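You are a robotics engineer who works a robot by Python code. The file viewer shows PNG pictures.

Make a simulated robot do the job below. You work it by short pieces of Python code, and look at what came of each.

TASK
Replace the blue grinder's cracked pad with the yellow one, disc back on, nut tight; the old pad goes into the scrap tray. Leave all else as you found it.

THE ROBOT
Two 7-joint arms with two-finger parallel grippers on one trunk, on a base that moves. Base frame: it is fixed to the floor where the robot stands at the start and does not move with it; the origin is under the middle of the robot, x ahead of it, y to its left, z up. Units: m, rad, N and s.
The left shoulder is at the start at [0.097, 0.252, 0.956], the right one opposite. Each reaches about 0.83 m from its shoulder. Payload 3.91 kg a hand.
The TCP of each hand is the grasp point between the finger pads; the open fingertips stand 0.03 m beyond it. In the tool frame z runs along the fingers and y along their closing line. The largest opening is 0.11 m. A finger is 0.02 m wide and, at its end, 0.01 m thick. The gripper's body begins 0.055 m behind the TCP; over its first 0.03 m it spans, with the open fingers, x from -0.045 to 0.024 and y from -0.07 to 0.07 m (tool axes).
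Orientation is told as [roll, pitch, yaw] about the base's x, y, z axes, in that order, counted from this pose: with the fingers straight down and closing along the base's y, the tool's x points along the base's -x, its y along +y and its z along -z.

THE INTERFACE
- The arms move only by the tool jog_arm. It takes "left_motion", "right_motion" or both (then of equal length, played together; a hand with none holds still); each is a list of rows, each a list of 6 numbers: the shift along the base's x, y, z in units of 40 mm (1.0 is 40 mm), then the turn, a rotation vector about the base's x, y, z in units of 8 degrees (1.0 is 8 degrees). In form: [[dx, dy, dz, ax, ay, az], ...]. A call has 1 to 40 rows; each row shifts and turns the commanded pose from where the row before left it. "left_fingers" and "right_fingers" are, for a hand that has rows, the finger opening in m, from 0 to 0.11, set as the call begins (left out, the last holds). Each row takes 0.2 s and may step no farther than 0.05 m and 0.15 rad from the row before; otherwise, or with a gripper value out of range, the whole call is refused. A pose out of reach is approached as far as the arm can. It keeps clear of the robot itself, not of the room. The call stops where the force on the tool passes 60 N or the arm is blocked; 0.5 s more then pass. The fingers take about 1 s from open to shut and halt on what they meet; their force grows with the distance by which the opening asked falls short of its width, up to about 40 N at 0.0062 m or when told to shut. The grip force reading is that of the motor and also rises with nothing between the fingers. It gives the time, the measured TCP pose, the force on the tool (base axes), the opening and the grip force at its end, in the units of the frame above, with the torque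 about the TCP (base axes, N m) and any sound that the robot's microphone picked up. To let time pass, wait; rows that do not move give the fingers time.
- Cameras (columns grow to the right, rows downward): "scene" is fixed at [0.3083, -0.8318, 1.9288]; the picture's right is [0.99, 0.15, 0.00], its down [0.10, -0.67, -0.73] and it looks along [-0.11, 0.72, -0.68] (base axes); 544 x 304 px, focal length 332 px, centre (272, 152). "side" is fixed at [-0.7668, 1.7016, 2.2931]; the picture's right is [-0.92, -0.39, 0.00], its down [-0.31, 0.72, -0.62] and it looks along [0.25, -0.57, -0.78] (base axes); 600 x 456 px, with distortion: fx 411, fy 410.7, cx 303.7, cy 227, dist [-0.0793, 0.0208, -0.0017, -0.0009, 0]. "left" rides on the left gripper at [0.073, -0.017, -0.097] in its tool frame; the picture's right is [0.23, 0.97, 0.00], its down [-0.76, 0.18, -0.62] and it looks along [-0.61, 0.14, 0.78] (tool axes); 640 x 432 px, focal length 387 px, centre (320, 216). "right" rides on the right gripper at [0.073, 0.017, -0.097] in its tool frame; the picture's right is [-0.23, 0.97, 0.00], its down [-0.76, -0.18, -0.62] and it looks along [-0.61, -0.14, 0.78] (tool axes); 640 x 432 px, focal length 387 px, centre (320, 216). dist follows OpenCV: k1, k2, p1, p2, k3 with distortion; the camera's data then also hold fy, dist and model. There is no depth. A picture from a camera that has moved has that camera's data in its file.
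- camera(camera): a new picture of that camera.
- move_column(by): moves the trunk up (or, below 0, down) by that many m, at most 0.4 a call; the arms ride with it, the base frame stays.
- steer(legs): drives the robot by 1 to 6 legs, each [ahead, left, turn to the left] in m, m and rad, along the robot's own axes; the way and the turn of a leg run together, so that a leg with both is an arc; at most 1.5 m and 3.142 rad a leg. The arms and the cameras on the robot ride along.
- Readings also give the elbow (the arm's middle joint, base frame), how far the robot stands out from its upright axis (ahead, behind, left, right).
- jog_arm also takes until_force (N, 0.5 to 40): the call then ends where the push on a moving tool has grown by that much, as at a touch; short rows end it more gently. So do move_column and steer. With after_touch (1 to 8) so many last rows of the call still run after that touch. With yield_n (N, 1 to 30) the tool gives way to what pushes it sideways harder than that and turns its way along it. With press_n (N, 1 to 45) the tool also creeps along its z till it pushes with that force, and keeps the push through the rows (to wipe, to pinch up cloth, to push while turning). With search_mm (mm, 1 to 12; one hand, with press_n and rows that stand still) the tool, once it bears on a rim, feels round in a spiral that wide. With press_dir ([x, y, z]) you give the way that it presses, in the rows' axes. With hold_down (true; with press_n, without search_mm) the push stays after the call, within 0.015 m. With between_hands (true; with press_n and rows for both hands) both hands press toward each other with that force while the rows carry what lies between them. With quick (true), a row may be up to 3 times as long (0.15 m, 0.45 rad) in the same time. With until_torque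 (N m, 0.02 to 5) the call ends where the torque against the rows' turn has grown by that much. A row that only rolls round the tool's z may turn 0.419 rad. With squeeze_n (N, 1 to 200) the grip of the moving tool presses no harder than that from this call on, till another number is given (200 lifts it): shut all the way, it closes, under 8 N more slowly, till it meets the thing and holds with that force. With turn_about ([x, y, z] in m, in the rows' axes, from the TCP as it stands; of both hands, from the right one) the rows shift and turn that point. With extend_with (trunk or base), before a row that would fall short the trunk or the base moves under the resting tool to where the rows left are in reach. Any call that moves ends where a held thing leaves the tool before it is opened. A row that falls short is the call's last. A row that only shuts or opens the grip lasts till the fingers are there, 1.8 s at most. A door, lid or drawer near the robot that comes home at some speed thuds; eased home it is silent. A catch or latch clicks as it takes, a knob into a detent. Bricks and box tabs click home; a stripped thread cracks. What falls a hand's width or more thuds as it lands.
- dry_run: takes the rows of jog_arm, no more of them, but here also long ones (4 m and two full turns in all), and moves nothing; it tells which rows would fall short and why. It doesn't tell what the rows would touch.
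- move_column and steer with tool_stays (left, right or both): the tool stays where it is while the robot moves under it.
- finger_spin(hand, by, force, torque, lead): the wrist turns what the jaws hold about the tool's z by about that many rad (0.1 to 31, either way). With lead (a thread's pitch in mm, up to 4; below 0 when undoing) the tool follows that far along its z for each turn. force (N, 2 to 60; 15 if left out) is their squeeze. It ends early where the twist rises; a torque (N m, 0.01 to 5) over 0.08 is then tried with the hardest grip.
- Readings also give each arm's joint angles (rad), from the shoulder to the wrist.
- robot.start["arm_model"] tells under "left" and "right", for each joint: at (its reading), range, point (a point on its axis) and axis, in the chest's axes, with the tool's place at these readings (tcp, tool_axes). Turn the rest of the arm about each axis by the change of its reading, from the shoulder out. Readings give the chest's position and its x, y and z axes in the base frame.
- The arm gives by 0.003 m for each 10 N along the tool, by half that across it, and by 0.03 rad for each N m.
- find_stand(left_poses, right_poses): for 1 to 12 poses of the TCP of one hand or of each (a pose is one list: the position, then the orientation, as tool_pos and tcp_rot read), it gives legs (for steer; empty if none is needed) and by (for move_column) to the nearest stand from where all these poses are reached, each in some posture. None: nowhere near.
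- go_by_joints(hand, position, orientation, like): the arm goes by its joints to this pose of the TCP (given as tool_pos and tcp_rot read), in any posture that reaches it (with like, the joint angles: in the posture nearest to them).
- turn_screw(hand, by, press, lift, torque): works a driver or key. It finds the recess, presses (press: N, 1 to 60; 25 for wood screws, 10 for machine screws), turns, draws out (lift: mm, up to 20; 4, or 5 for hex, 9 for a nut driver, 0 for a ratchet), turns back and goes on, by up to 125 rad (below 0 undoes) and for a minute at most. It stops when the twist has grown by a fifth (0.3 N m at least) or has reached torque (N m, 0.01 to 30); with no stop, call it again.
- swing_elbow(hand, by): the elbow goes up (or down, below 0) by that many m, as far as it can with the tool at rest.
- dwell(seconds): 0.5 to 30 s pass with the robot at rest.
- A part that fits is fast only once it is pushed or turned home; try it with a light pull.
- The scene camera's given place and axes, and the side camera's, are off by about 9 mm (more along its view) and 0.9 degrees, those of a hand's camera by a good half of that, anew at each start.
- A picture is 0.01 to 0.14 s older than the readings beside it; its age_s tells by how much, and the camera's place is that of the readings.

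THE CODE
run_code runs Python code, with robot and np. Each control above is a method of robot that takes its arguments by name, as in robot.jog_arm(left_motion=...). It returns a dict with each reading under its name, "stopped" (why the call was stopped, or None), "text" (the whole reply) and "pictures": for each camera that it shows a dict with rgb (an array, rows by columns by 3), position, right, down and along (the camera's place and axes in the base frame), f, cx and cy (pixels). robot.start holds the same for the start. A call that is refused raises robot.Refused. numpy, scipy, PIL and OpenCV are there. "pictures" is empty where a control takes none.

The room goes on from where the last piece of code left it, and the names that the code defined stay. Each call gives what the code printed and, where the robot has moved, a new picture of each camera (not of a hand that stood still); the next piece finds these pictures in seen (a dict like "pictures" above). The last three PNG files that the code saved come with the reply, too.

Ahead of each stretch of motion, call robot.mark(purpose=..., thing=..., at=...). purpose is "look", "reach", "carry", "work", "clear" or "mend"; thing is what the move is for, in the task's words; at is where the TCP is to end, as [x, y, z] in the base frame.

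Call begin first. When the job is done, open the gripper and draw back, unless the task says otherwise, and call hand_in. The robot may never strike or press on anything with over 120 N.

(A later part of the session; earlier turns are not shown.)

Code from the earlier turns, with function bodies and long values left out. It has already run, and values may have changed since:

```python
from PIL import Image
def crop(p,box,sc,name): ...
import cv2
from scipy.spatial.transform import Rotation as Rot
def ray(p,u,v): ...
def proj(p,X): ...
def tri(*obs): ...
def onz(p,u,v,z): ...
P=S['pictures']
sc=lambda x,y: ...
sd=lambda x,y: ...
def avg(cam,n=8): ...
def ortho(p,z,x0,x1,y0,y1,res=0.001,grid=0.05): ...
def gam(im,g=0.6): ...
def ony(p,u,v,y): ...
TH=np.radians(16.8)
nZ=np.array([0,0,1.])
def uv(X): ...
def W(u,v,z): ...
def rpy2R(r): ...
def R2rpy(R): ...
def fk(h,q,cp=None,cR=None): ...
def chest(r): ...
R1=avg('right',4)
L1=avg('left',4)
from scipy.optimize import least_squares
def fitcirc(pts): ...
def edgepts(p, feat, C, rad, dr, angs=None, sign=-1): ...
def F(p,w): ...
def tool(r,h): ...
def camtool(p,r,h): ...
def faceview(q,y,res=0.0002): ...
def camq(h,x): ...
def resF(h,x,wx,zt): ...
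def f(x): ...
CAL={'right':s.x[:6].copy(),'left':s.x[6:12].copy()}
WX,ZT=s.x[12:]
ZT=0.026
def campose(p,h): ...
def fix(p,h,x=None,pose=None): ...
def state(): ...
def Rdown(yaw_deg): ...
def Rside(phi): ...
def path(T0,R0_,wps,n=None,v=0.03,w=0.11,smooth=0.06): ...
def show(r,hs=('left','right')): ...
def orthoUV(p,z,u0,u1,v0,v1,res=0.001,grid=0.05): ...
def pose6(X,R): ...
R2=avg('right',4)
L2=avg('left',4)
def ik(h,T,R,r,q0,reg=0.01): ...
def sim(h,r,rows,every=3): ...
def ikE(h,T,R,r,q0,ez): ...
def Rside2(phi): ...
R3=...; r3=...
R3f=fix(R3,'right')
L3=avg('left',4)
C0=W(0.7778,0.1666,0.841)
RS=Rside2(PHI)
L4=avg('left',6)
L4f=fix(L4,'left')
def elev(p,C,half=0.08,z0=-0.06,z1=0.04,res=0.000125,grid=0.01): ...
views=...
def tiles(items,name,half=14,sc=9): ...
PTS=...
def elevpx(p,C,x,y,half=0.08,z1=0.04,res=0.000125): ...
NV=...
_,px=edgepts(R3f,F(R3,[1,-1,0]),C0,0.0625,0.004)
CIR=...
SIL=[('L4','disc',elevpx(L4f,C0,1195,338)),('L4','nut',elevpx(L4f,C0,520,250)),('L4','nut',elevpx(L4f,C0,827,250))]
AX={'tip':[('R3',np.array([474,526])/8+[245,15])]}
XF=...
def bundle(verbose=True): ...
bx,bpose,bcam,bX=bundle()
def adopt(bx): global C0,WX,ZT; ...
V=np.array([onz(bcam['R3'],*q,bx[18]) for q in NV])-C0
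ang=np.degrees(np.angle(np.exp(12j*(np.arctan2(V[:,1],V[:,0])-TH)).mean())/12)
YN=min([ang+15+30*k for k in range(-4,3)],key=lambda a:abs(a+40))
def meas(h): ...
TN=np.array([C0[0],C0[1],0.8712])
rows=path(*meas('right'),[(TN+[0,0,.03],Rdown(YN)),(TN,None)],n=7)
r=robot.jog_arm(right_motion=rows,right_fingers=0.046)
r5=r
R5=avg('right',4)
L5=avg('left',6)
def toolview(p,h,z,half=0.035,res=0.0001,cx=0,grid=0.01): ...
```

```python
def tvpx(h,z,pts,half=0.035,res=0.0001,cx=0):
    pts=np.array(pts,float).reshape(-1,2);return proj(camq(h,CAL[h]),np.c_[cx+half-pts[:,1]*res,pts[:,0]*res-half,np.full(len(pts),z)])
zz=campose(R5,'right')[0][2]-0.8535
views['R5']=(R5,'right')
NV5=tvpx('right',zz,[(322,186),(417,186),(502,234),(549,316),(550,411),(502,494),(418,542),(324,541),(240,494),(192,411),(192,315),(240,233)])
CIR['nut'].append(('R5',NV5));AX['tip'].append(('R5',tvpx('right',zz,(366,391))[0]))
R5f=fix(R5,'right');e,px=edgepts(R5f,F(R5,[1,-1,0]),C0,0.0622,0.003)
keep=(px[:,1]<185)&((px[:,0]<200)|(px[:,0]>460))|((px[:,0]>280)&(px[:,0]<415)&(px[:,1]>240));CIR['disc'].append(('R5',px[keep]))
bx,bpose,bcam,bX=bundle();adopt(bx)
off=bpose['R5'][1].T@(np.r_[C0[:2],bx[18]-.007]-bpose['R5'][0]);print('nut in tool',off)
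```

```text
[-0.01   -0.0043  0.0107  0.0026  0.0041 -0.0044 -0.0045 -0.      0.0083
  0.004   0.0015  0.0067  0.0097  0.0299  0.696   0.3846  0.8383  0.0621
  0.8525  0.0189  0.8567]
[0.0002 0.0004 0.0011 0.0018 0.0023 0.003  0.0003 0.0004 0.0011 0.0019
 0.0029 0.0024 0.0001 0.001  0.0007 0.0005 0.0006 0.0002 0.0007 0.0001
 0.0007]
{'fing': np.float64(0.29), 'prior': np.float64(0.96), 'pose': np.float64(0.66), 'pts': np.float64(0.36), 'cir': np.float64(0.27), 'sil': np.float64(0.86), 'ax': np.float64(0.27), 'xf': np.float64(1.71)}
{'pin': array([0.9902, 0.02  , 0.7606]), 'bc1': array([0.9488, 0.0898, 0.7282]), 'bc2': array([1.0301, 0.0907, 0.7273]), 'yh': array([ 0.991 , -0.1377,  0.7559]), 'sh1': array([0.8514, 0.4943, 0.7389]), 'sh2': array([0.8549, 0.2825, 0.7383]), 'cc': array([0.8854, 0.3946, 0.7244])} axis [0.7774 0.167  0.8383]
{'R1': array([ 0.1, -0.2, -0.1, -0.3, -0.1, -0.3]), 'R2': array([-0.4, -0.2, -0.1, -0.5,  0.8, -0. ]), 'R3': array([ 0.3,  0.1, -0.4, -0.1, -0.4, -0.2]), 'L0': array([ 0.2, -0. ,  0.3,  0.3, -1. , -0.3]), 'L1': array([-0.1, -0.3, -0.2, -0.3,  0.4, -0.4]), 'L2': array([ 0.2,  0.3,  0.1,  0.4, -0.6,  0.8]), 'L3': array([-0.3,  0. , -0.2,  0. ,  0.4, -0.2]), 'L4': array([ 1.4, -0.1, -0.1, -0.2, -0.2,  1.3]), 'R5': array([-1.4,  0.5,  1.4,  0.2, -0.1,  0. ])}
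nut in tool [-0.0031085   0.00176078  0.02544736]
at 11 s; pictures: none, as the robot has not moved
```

```python
def nudge(h,d,rot=(0,0,0),n=1,**kw):
    row=np.r_[np.array(d)/.04/n,np.array(rot)/np.radians(8)/n].tolist()
    return robot.jog_arm(**{h+'_motion':[row]*n},**kw)
dd=bpose['R5'][1]@np.array([-0.003,0.0018,0])
robot.mark(purpose="reach",thing="the nut",at=(TN+dd).round(4).tolist())
r=nudge('right',dd);show(r,['right']);R6=avg('right',3);r6=r;print(campose(R6,'right')[0],fk('right',r['right_joint angles'],*chest(r))[0],fk('right',r5['right_joint angles'],*chest(r5))[0])
robot.mark(purpose="work",thing="the nut",at=(TN+dd).round(4).tolist())
r=robot.finger_spin(hand='right',by=-3.14,force=25,torque=1.5,lead=-2);show(r,['right']);r7=r
R7=avg('right',3);L7=avg('left',4)
Image.fromarray(np.hstack([toolview(R6,'right',0.0185),toolview(R7,'right',0.0185)])).save('a.png')
Image.fromarray(elev(fix(L7,'left'),C0)).save('b.png')
```

```text
t 11.9 stopped: None
right uvz [0.7778 0.1667 0.8716] rpy [0.001, 0.0, -0.48] F [-0.2  0.1 -0.1] M [ 0.    0.01 -0.05] w 0.0465 gf 0.1 
   q [2.574, 0.367, -1.59, 2.011, -1.241, 1.531, -0.555] elbow [ 0.8224 -0.141   1.0625]
chest [0.449  0.1432 0.9696]
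  > right joints allow a turn about the tool's z of: [3.665, -2.443]
[0.69707699 0.38400128 0.87227739] [0.69610135 0.38531921 0.87075251] [0.6922363  0.3848813  0.87135603]
t 23.2 stopped: None
right uvz [0.777  0.1668 0.8725] rpy [0.001, -0.009, -0.472] F [0.2 0.8 1. ] M [-0.02 -0.    0.  ] w 0.0551 gf 0.1 
   q [2.414, 0.353, -1.419, 2.011, -1.332, 1.696, -0.508] elbow [ 0.8372 -0.1332  1.0194]
chest [0.449  0.1433 0.9696]
  > left_mean force: [0.0, -0.26, 0.14]
  > right_mean force: [-0.09, -0.44, -1.51]
  > fingers rolled: -3.142
  > strokes: 3
at 23 s; pictures: scene, right, side, a.png, b.png
```

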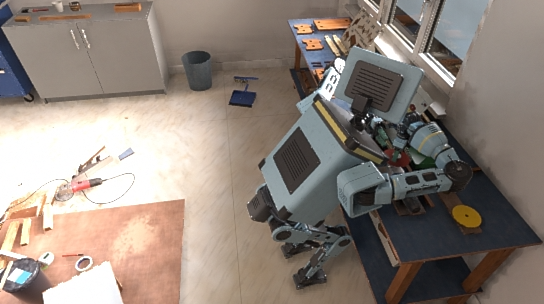

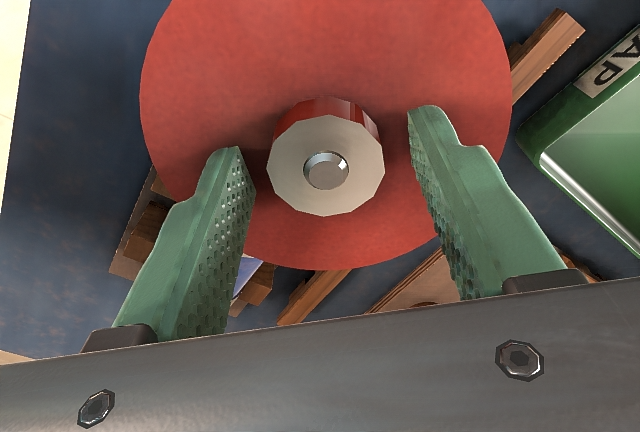

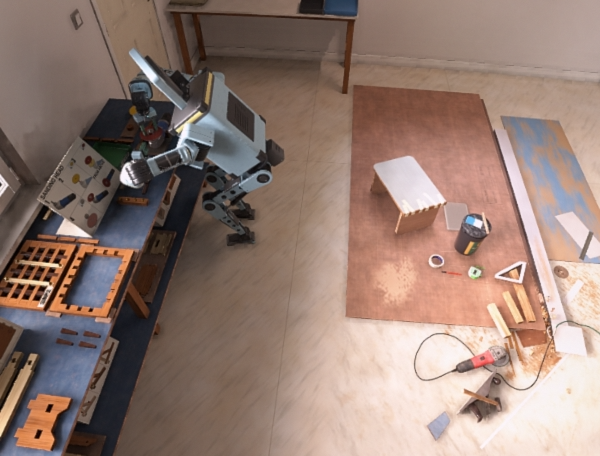

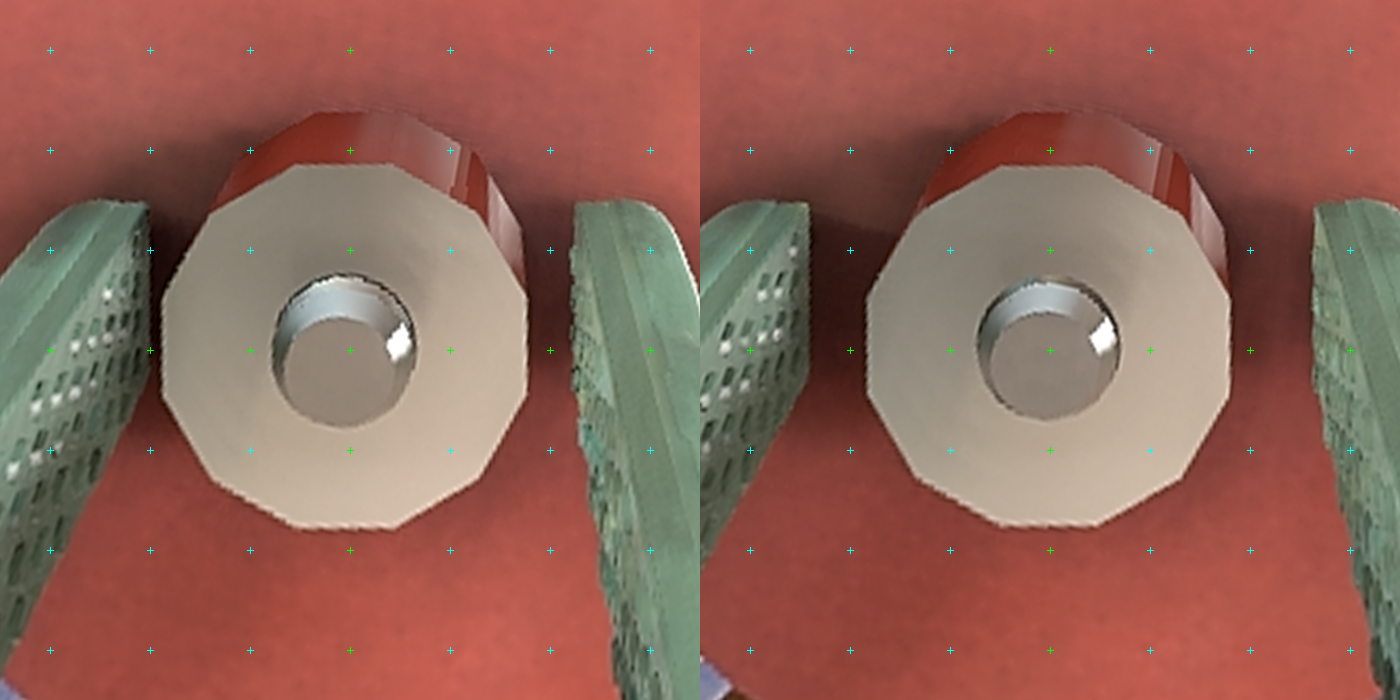

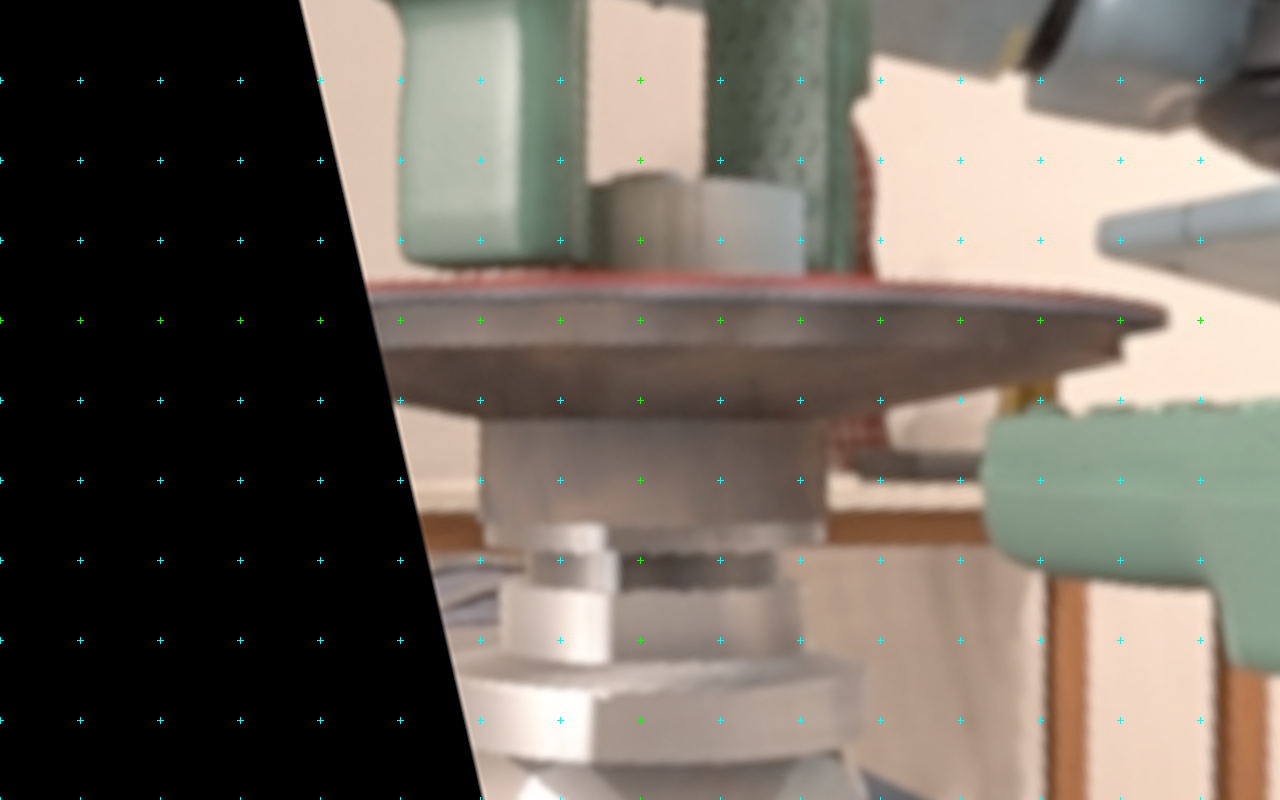

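```python
robot.mark(purpose="work",thing="the nut",at=[0.696,0.385,0.887])
r=robot.finger_spin(hand='right',by=-31,force=20,torque=1.0,lead=-2);show(r,['right']);r8=r
R8=avg('right',3);L8=avg('left',4)
Image.fromarray(np.hstack([toolview(R7,'right',0.0185),toolview(R8,'right',0.0185)])).save('a.png')
Image.fromarray(elev(fix(L8,'left'),C0)).save('b.png')
```

```text
t 77.9 stopped: it has come off its thread and is still held
right uvz [0.7782 0.169  0.8846] rpy [0.008, -0.002, 1.636] F [-0.3 -0.  -1.4] M [0.   0.   0.03] w 0.0364 gf 19.6 
   q [2.215, 0.295, -1.178, 1.99, -1.417, 1.925, -2.581] elbow [ 0.844 -0.114  0.96 ]
chest [0.449  0.1433 0.9696]
  > fingers rolled: -24.086
  > strokes: 9
at 78 s; pictures: scene, right, side, a.png, b.png
```

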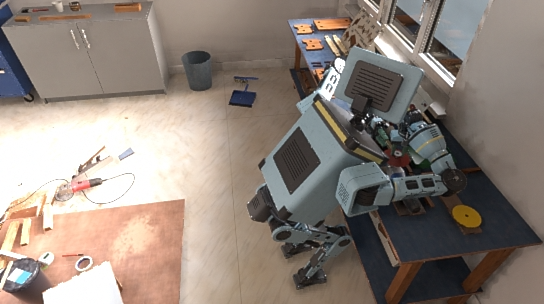

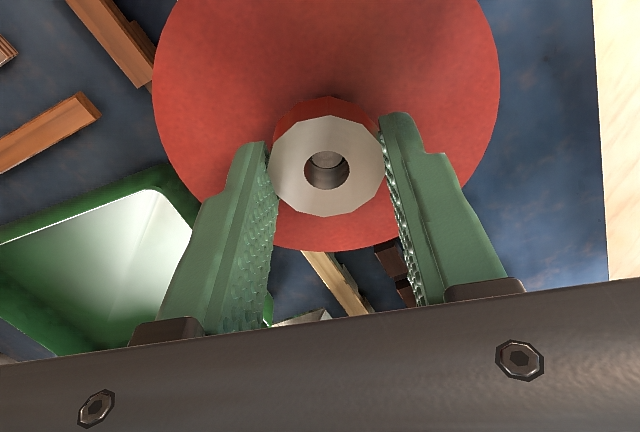

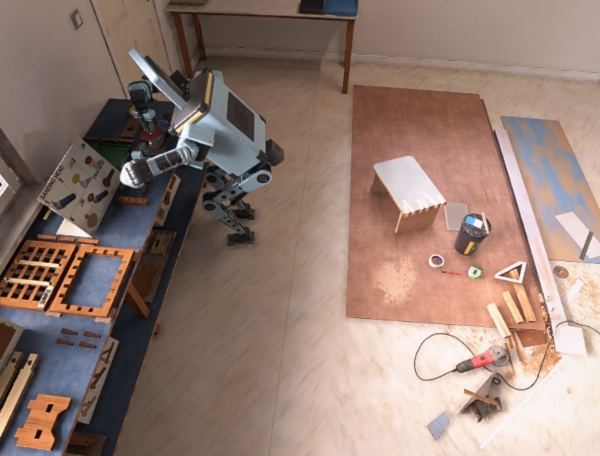

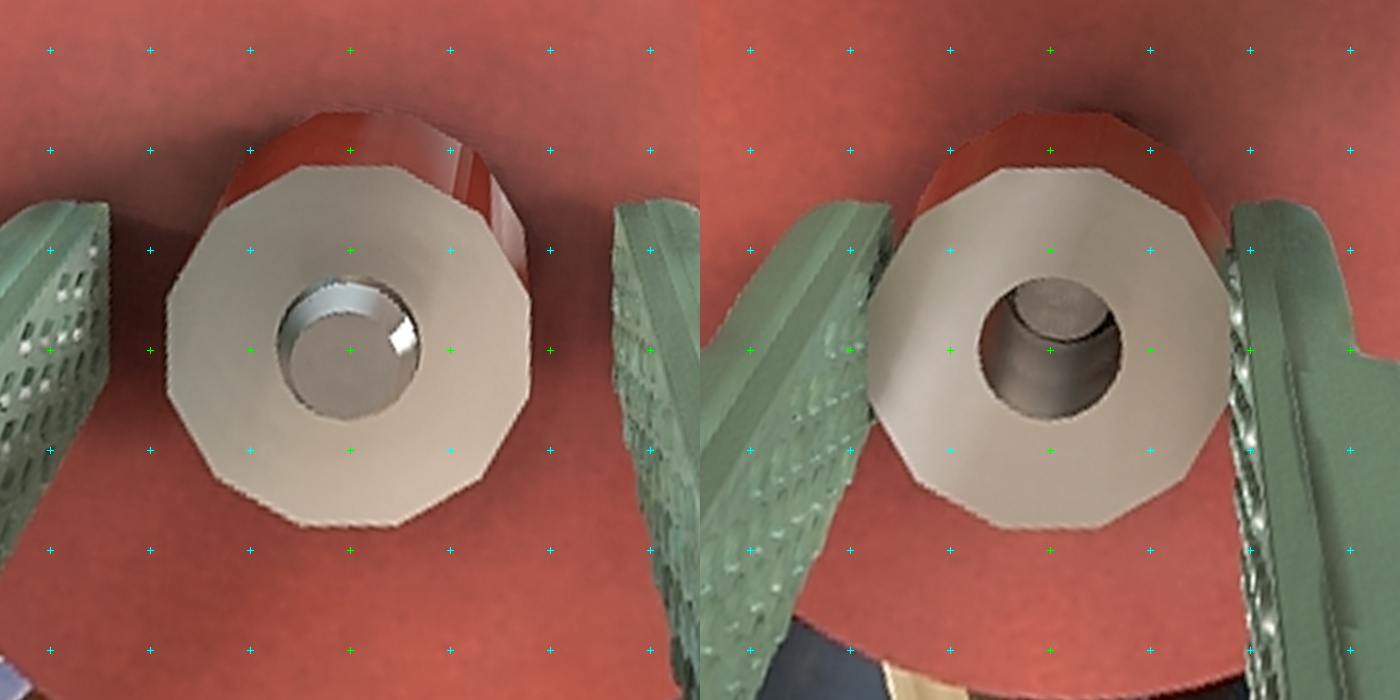

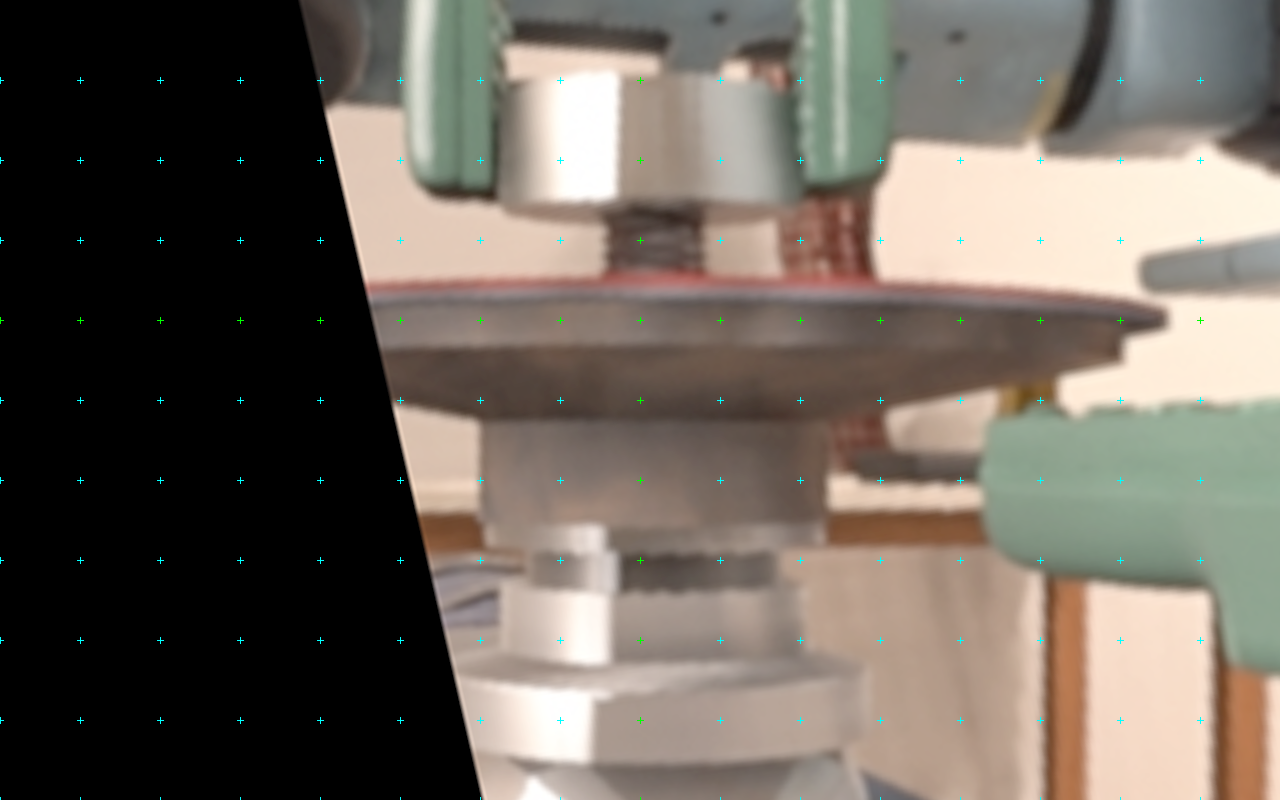

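```python
def best(r,h,p=None):
    Ts=[np.array(r[h+'_tool_pos'])];Rs=[rpy2R(r[h+'_tcp_rot'])]
    if p is None: p=robot.camera(camera=h)['pictures'][h]
    a,b=campose(p,h);Ts.append(a);Rs.append(b)
    return np.mean(Ts,0),Rot.from_matrix(np.array(Rs)).mean().as_matrix()
for rr,pp in ((r3,R3),(r5,R5),(r6,R6),(r7,R7),(r8,R8)):
    print(uv(rr['right_tool_pos']),uv(campose(pp,'right')[0]),uv(fk('right',rr['right_joint angles'],*chest(r8))[0]))
T8,RT8=best(r,'right',R8)
PIN=bX['pin']
Th=np.r_[PIN[:2],0.875]
rows=path(T8,RT8,[(T8+[0,0,.018],None)],n=3)+path(T8+[0,0,.018],RT8,[(T8+[0,0,.035]+0.3*(Th-T8)*[1,1,0],Rdown(50)),(Th,Rdown(-14))],n=14)
print(np.abs(rows).max(0));d=robot.dry_run(right_motion=rows)['text'];print(d)
if d.startswith('every'):
    robot.mark(purpose="carry",thing="the nut",at=np.r_[PIN[:2],0.783].round(4).tolist())
    r=robot.jog_arm(right_motion=rows);show(r,['right']);r9=r
    R9=avg('right',4);L9=avg('left',6)
    Image.fromarray(elev(fix(L9,'left'),C0)).save('b.png')
    Image.fromarray(gam(orthoUV(fix(R9,'right'),PIN[2],0.95,1.03,-0.02,0.06,0.0001,0.01))).save('a.png')
```

```text
[0.7854 0.1729 0.9509] [0.7855 0.1722 0.951 ] [0.7853 0.1728 0.9527]
[0.7747 0.1673 0.8704] [0.7751 0.167  0.8695] [0.7739 0.1684 0.8715]
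[0.7778 0.1667 0.8716] [0.7783 0.1661 0.8723] [0.7778 0.1678 0.8708]
[0.777  0.1668 0.8725] [0.7788 0.1664 0.872 ] [0.7774 0.168  0.8727]
[0.7782 0.169  0.8846] [0.7786 0.1684 0.8847] [0.7781 0.1688 0.8846]
[0.50183526 0.16568832 0.225      0.00720174 0.01498354 0.91654216]
every row is in reach
t 81.6 stopped: None
right uvz [0.9896 0.0157 0.8741] rpy [0.002, 0.003, 0.045] F [ 1.1 -1.4 -2.1] M [ 0.    0.   -0.02] w 0.0364 gf 39.4 
   q [2.454, 0.665, -1.569, 1.518, -1.403, 1.712, -1.847] elbow [ 0.8126 -0.2328  1.0173]
chest [0.4496 0.1434 0.9687]
  > right joints allow a turn about the tool's z of: [4.887, -1.047]
at 82 s; pictures: scene, right, side, b.png, a.png
```

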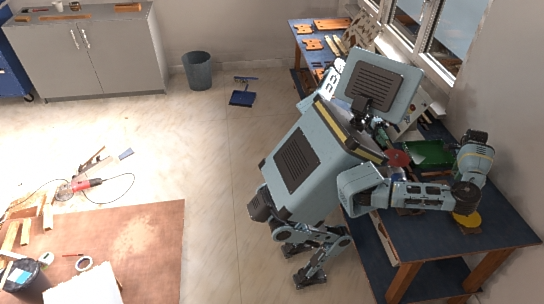

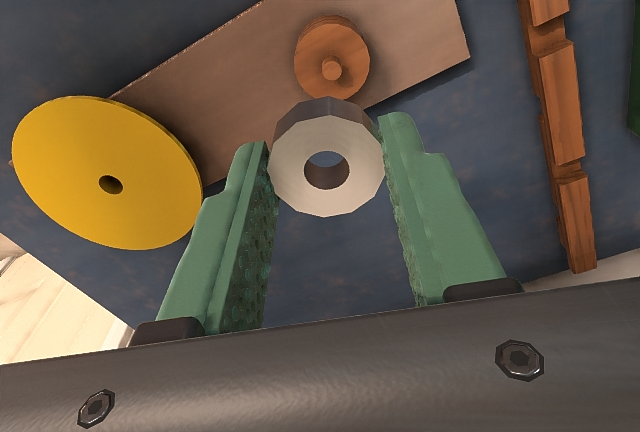

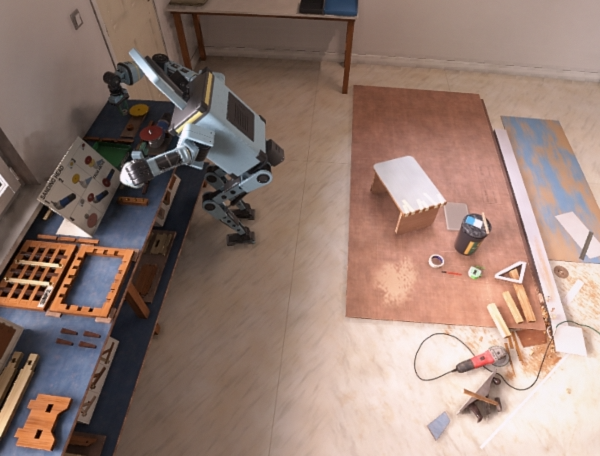

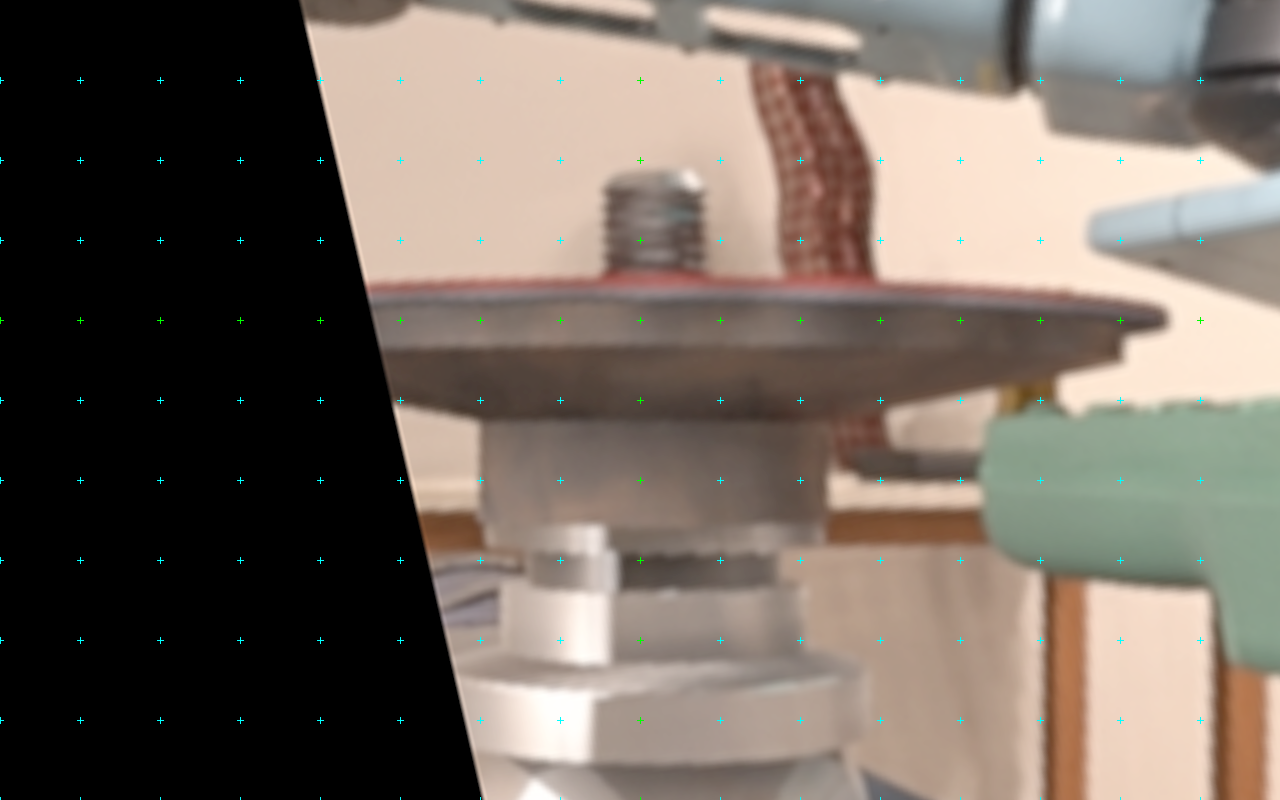

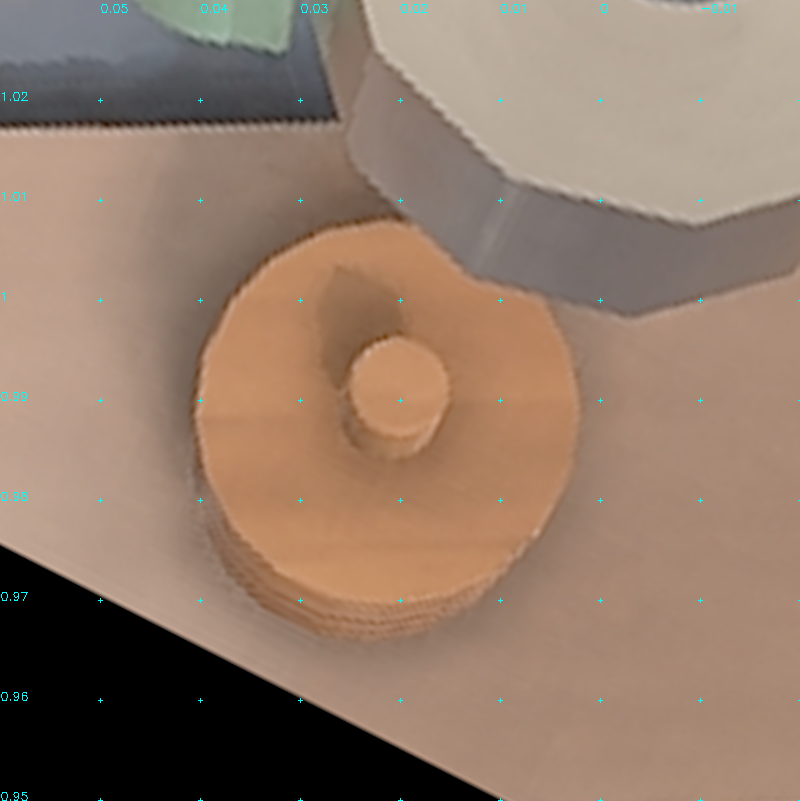

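```python
T9,RT9=best(r,'right',R9);PIN=W(0.991,0.020,0.7606)
r=robot.jog_arm(right_motion=path(T9,RT9,[(np.r_[PIN[:2],0.799],Rdown(-14))],n=4));show(r,['right'])
T,RT=best(r,'right');e=np.r_[PIN[:2]-T[:2],0];print('err',e)
if np.linalg.norm(e)<0.003:
    rows=[np.r_[(e*.7+[0,0,-.003])/.04,0,0,0].tolist()]+[[0,0,-.002/.04,0,0,0]]*8
    r=robot.jog_arm(right_motion=rows,until_force=3);show(r,['right']);r10=r
```

```text
t 82.8 stopped: None
right uvz [0.9913 0.0221 0.8016] rpy [0.002, 0.001, 0.05] F [-0.5 -0.2 -0.5] M [0.02 0.01 0.01] w 0.0364 gf 38.5 
   q [2.328, 0.672, -1.606, 1.559, -1.497, 1.593, -1.831] elbow [ 0.8183 -0.2312  0.9833]
chest [0.4496 0.1434 0.9687]
  > right joints allow a turn about the tool's z of: [4.887, -1.047]
err [ 1.75349798e-05 -1.56049081e-03  0.00000000e+00]
t 85.0 stopped: stopped in row 8 (right hand): the force on the tool changed by as much as was asked; the commanded pose now lies on the row's line, as far along as the tool got
right uvz [0.9898 0.0216 0.7869] rpy [0.002, 0.001, 0.05] F [-0.2  0.5  0.1] M [-0.01 -0.01 -0.02] w 0.0364 gf 39.4 
   q [2.304, 0.675, -1.611, 1.567, -1.517, 1.571, -1.826] elbow [ 0.8143 -0.2346  0.9721]
chest [0.4496 0.1435 0.9687]
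  > right joints allow a turn about the tool's z of: [4.887, -1.047]
  > stopped in row 8 (right hand): the force on the tool changed by as much as was asked; the commanded pose now lies on the row's line, as far along as the tool got
at 85 s; pictures: scene, right, side
```

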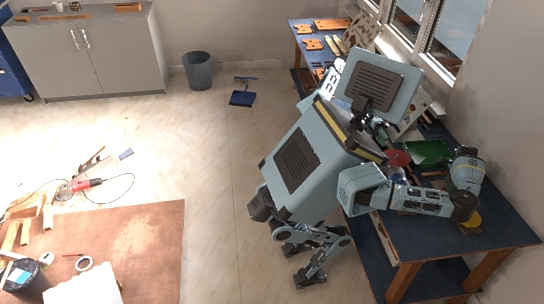

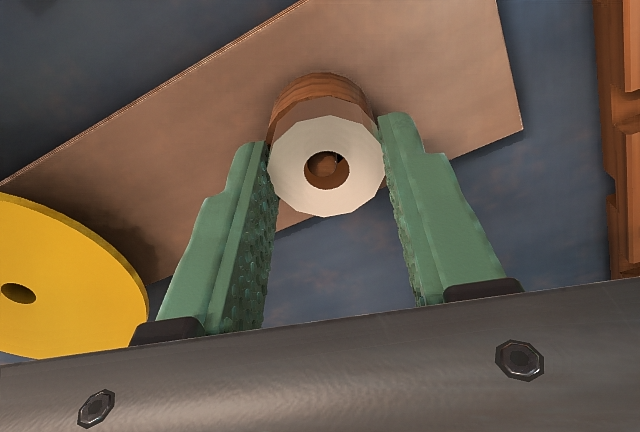

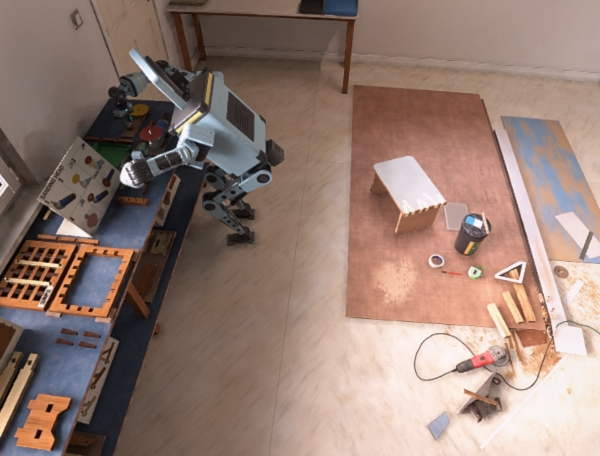

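```python
R10=avg('right',3);T10,RT10=best(r,'right',R10);NUTPOSE=(T10.copy(),RT10.copy())
TL,RL=best(r,'left',L9);print(uv(TL),uv(campose(L4,'left')[0]),uv(campose(L9,'left')[0]),uv(bpose['L4'][0]))
robot.mark(purpose="clear",thing="the nut",at=(T10+[0,0,.035]).round(4).tolist())
r=robot.jog_arm(right_motion=[[0]*6,[0,0,.2,0,0,0],[0,0,.35,0,0,0],[0,0,.35,0,0,0]],right_fingers=0.06);show(r,['right'])
YP=-4;RP=Rdown(YP)
Th=np.r_[C0[:2],0.96]+RP[:,0]*0.032
T,RT=best(r,'right')
rows_r=path(T,RT,[(T+[0,0,.11]+0.25*(Th-T)*[1,1,0],None),(Th,RP)],n=12)
rows_l=path(bpose['L4'][0],bpose['L4'][1],[(np.r_[C0[:2],0.8375]-RS[:,2]*0.098,RS)],n=12)
print(np.abs(rows_r).max(0))
robot.mark(purpose="reach",thing="the disc and the cracked pad",at=(np.r_[C0[:2],0.8375]-RS[:,2]*0.088).round(4).tolist())
r=robot.jog_arm(right_motion=rows_r,left_motion=rows_l,right_fingers=0.11,left_fingers=0.014);show(r);r11=r
R11=avg('right',4);L11=avg('left',6)
Image.fromarray(elev(fix(L11,'left'),C0,half=0.1,res=0.00015)).save('b.png')
Image.fromarray(gam(orthoUV(fix(R11,'right'),C0[2],0.70,0.86,0.09,0.28,0.0002,0.01))).save('a.png')
```

```text
[0.765  0.307  0.8407] [0.7637 0.3081 0.8402] [0.7642 0.3079 0.8404] [0.765  0.3076 0.8401]
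t 86.5 stopped: None
right uvz [0.9912 0.0209 0.8235] rpy [0.003, 0.001, 0.05] F [-1.6  0.3 -0.6] M [-0.01  0.01 -0.02] w 0.0601 gf 0.1 
   q [2.354, 0.67, -1.578, 1.548, -1.478, 1.637, -1.834] elbow [ 0.8159 -0.2315  0.9875]
chest [0.4497 0.1435 0.9687]
  > right joints allow a turn about the tool's z of: [4.887, -1.047]
[0.80613835 0.20709684 0.70159042 0.00305875 0.00101121 0.19353572]
t 89.4 stopped: None
left uvz [0.7687 0.2636 0.8377] rpy [1.57, -0.004, -2.759] F [-0.3 -0.5  0.4] M [ 0.03 -0.02  0.01] w 0.0139 gf 0.0 
   q [-0.51, 2.368, 0.661, 2.154, 0.904, 0.756, -1.133] elbow [0.6161 0.6532 1.0312]
right uvz [0.7473 0.1703 0.9582] rpy [-0.011, -0.005, 0.226] F [ 0.  -0.5  0.1] M [-0.01 -0.03 -0.01] w 0.1099 gf 0.0 
   q [2.644, 0.312, -1.372, 1.948, -1.087, 1.723, -1.185] elbow [ 0.8181 -0.1207  1.091 ]
chest [0.4497 0.1435 0.9686]
  > left joints allow a turn about the tool's z of: [2.618, -4.189]
  > right joints allow a turn about the tool's z of: [1.745, -1.92]
at 89 s; pictures: scene, right, left, side, b.png, a.png
```

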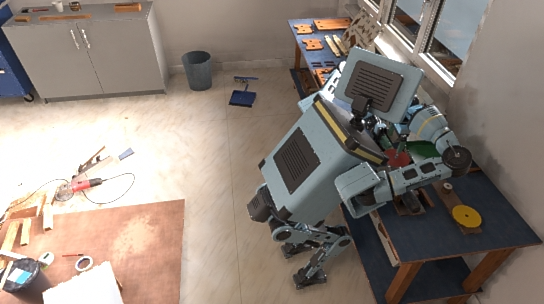

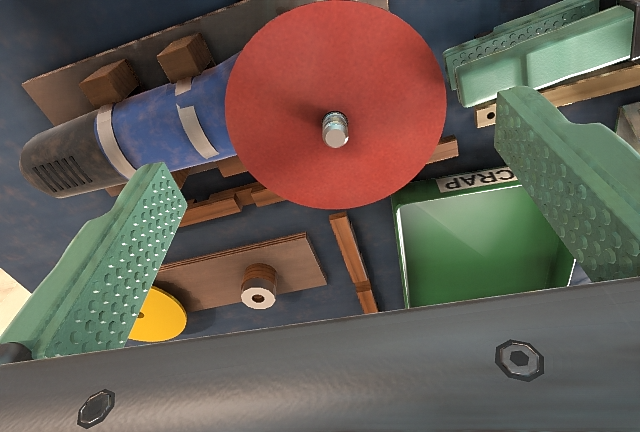

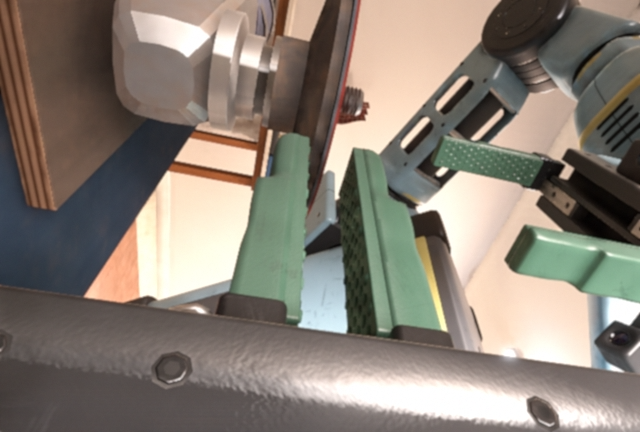

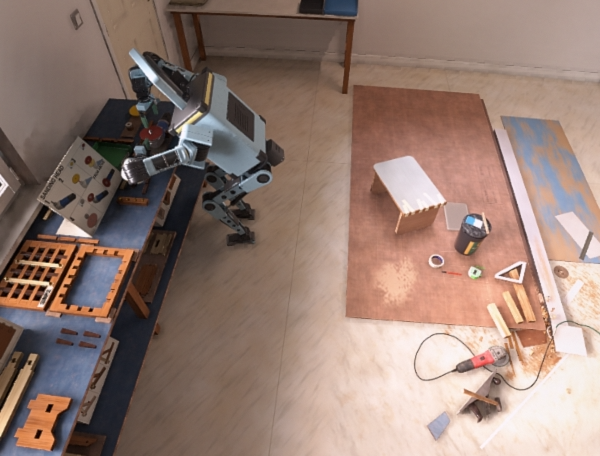

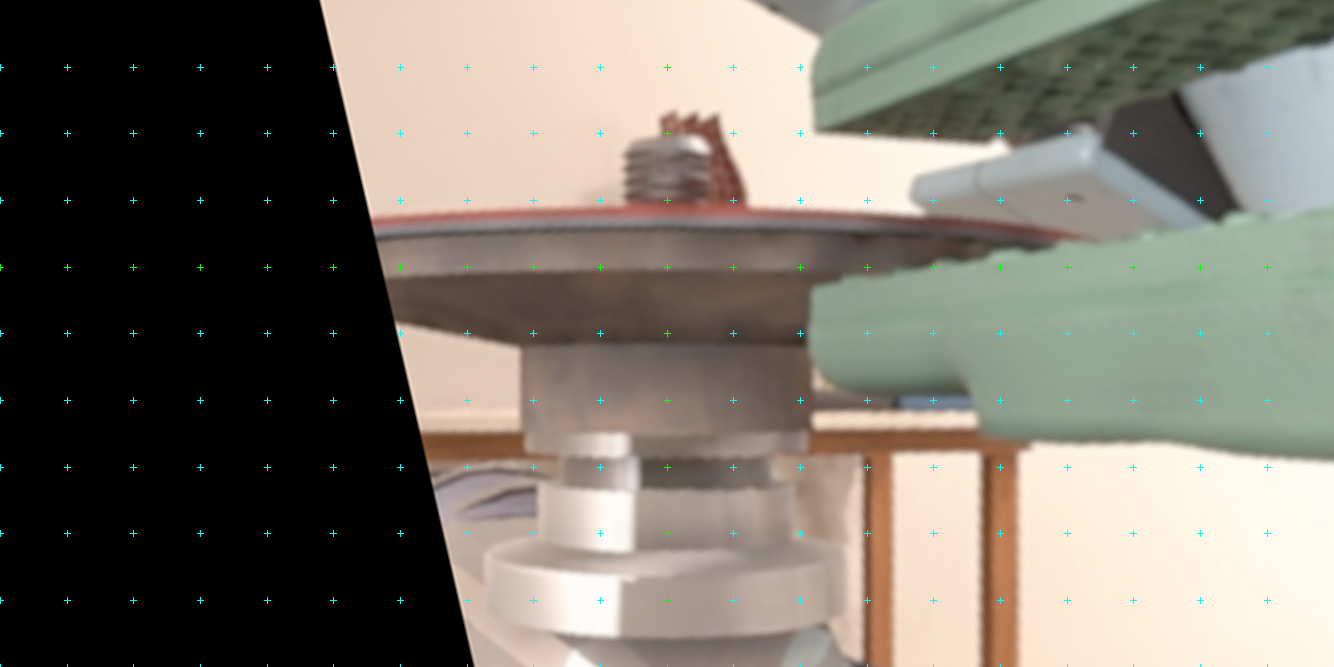

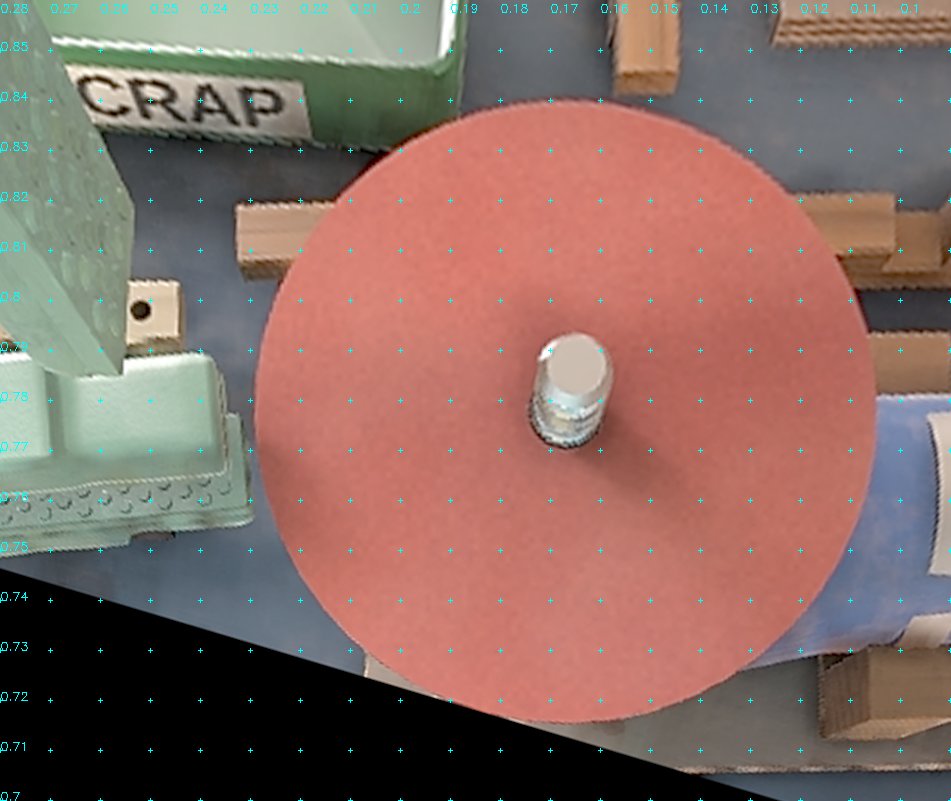

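```python
robot.mark(purpose="reach",thing="the disc",at=(np.r_[C0[:2],0.8375]-RS[:,2]*0.088).round(4).tolist())
r=nudge('left',RS[:,2]*0.0083,n=2);show(r,['left']);r12=r
R12=avg('right',4);L12=avg('left',6)
Image.fromarray(elev(fix(L12,'left'),C0,half=0.1,res=0.00015)).save('b.png')
Image.fromarray(np.hstack([gam(orthoUV(fix(q,'right',pose=campose(R11,'right')),C0[2]-.0007,0.74,0.80,0.20,0.26,0.0001,0.01)) for q in (R11,R12)])).save('a.png')
```

```text
t 90.2 stopped: None
left uvz [0.7698 0.2548 0.8375] rpy [1.57, -0.006, -2.759] F [ 0.2  0.1 -0.7] M [ 0.03 -0.02  0.02] w 0.0139 gf 0.0 
   q [-0.569, 2.372, 0.714, 2.142, 0.894, 0.724, -1.133] elbow [0.618  0.6523 1.0251]
chest [0.4477 0.1423 0.9741]
  > left joints allow a turn about the tool's z of: [2.618, -4.189]
at 90 s; pictures: scene, left, side, b.png, a.png
```

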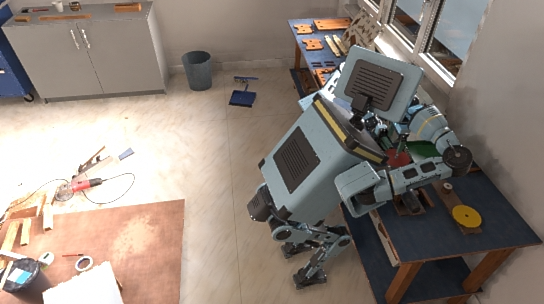

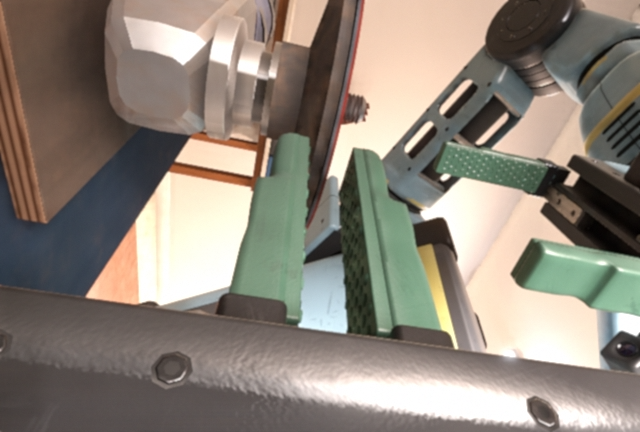

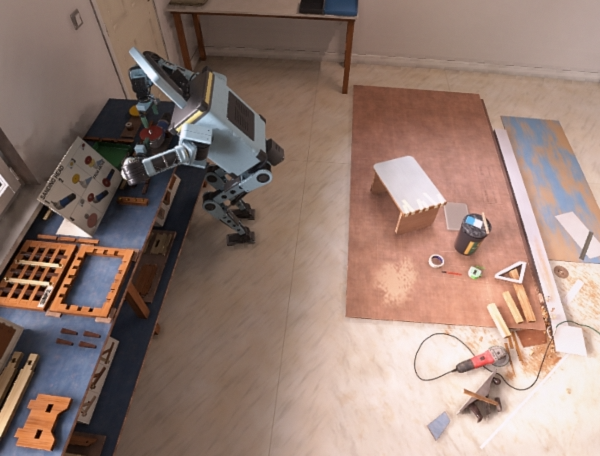

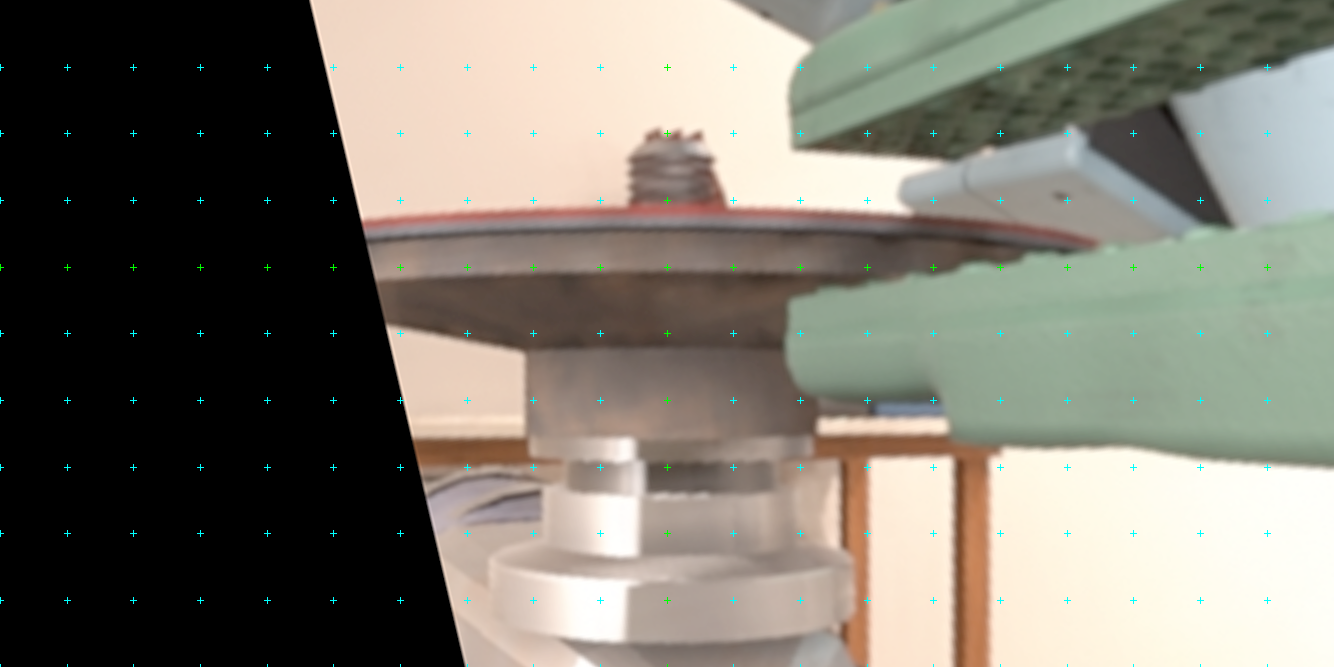

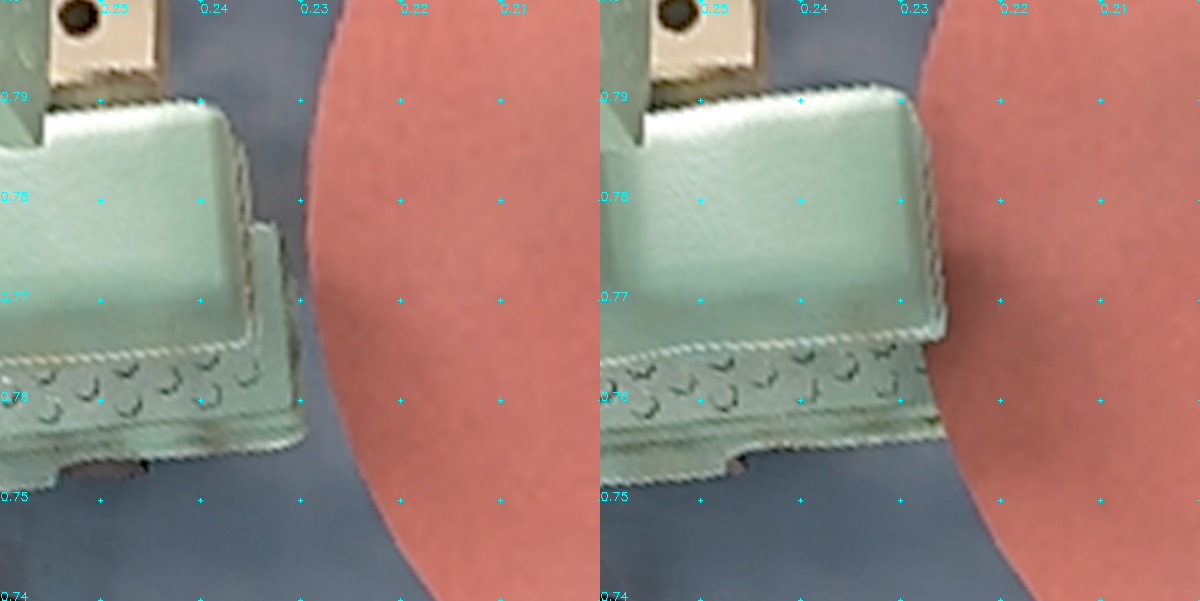

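```python
r=robot.jog_arm(left_motion=[[0]*6],left_fingers=0.0);show(r,['left']);r13=r
R13=avg('right',4);L13=avg('left',6);DISCPOSE=best(r,'left',L13)
im1=elev(fix(L13,'left'),C0,half=0.1,res=0.00015,z0=-.035)
if r['left_grip_width']<0.003:
    robot.mark(purpose="carry",thing="the disc",at=(DISCPOSE[0]+[0,0,.03]-RS[:,2]*.17).round(4).tolist())
    r=nudge('left',[0,0,.007],n=3);show(r,['left']);r14=r
R14=avg('right',4);L14=avg('left',6)
Image.fromarray(np.vstack([im1,elev(fix(L14,'left'),C0,half=0.1,res=0.00015,z0=-.035)])).save('b.png')
```

```text
t 90.7 stopped: None
left uvz [0.7696 0.2551 0.8376] rpy [1.57, -0.004, -2.759] F [ 0.2  0.  -0.6] M [ 0.01 -0.02 -0.03] w 0.0006 gf 40.2 
   q [-0.565, 2.37, 0.714, 2.143, 0.894, 0.723, -1.133] elbow [0.6181 0.6512 1.0243]
chest [0.4478 0.1422 0.974 ]
  > left_mean force: [0.29, -0.14, -0.05]
  > right_mean force: [-0.14, -0.09, 0.17]
  > left joints allow a turn about the tool's z of: [2.618, -4.189]
t 91.8 stopped: None
left uvz [0.7697 0.2545 0.8463] rpy [1.568, -0.006, -2.759] F [0.3 0.2 0.4] M [-0.02 -0.04 -0.03] w 0.0012 gf 41.0 
   q [-0.546, 2.365, 0.716, 2.154, 0.895, 0.717, -1.117] elbow [0.6203 0.6534 1.0308]
chest [0.4479 0.1423 0.974 ]
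  > left joints allow a turn about the tool's z of: [2.618, -4.189]
at 92 s; pictures: scene, left, side, b.png
```

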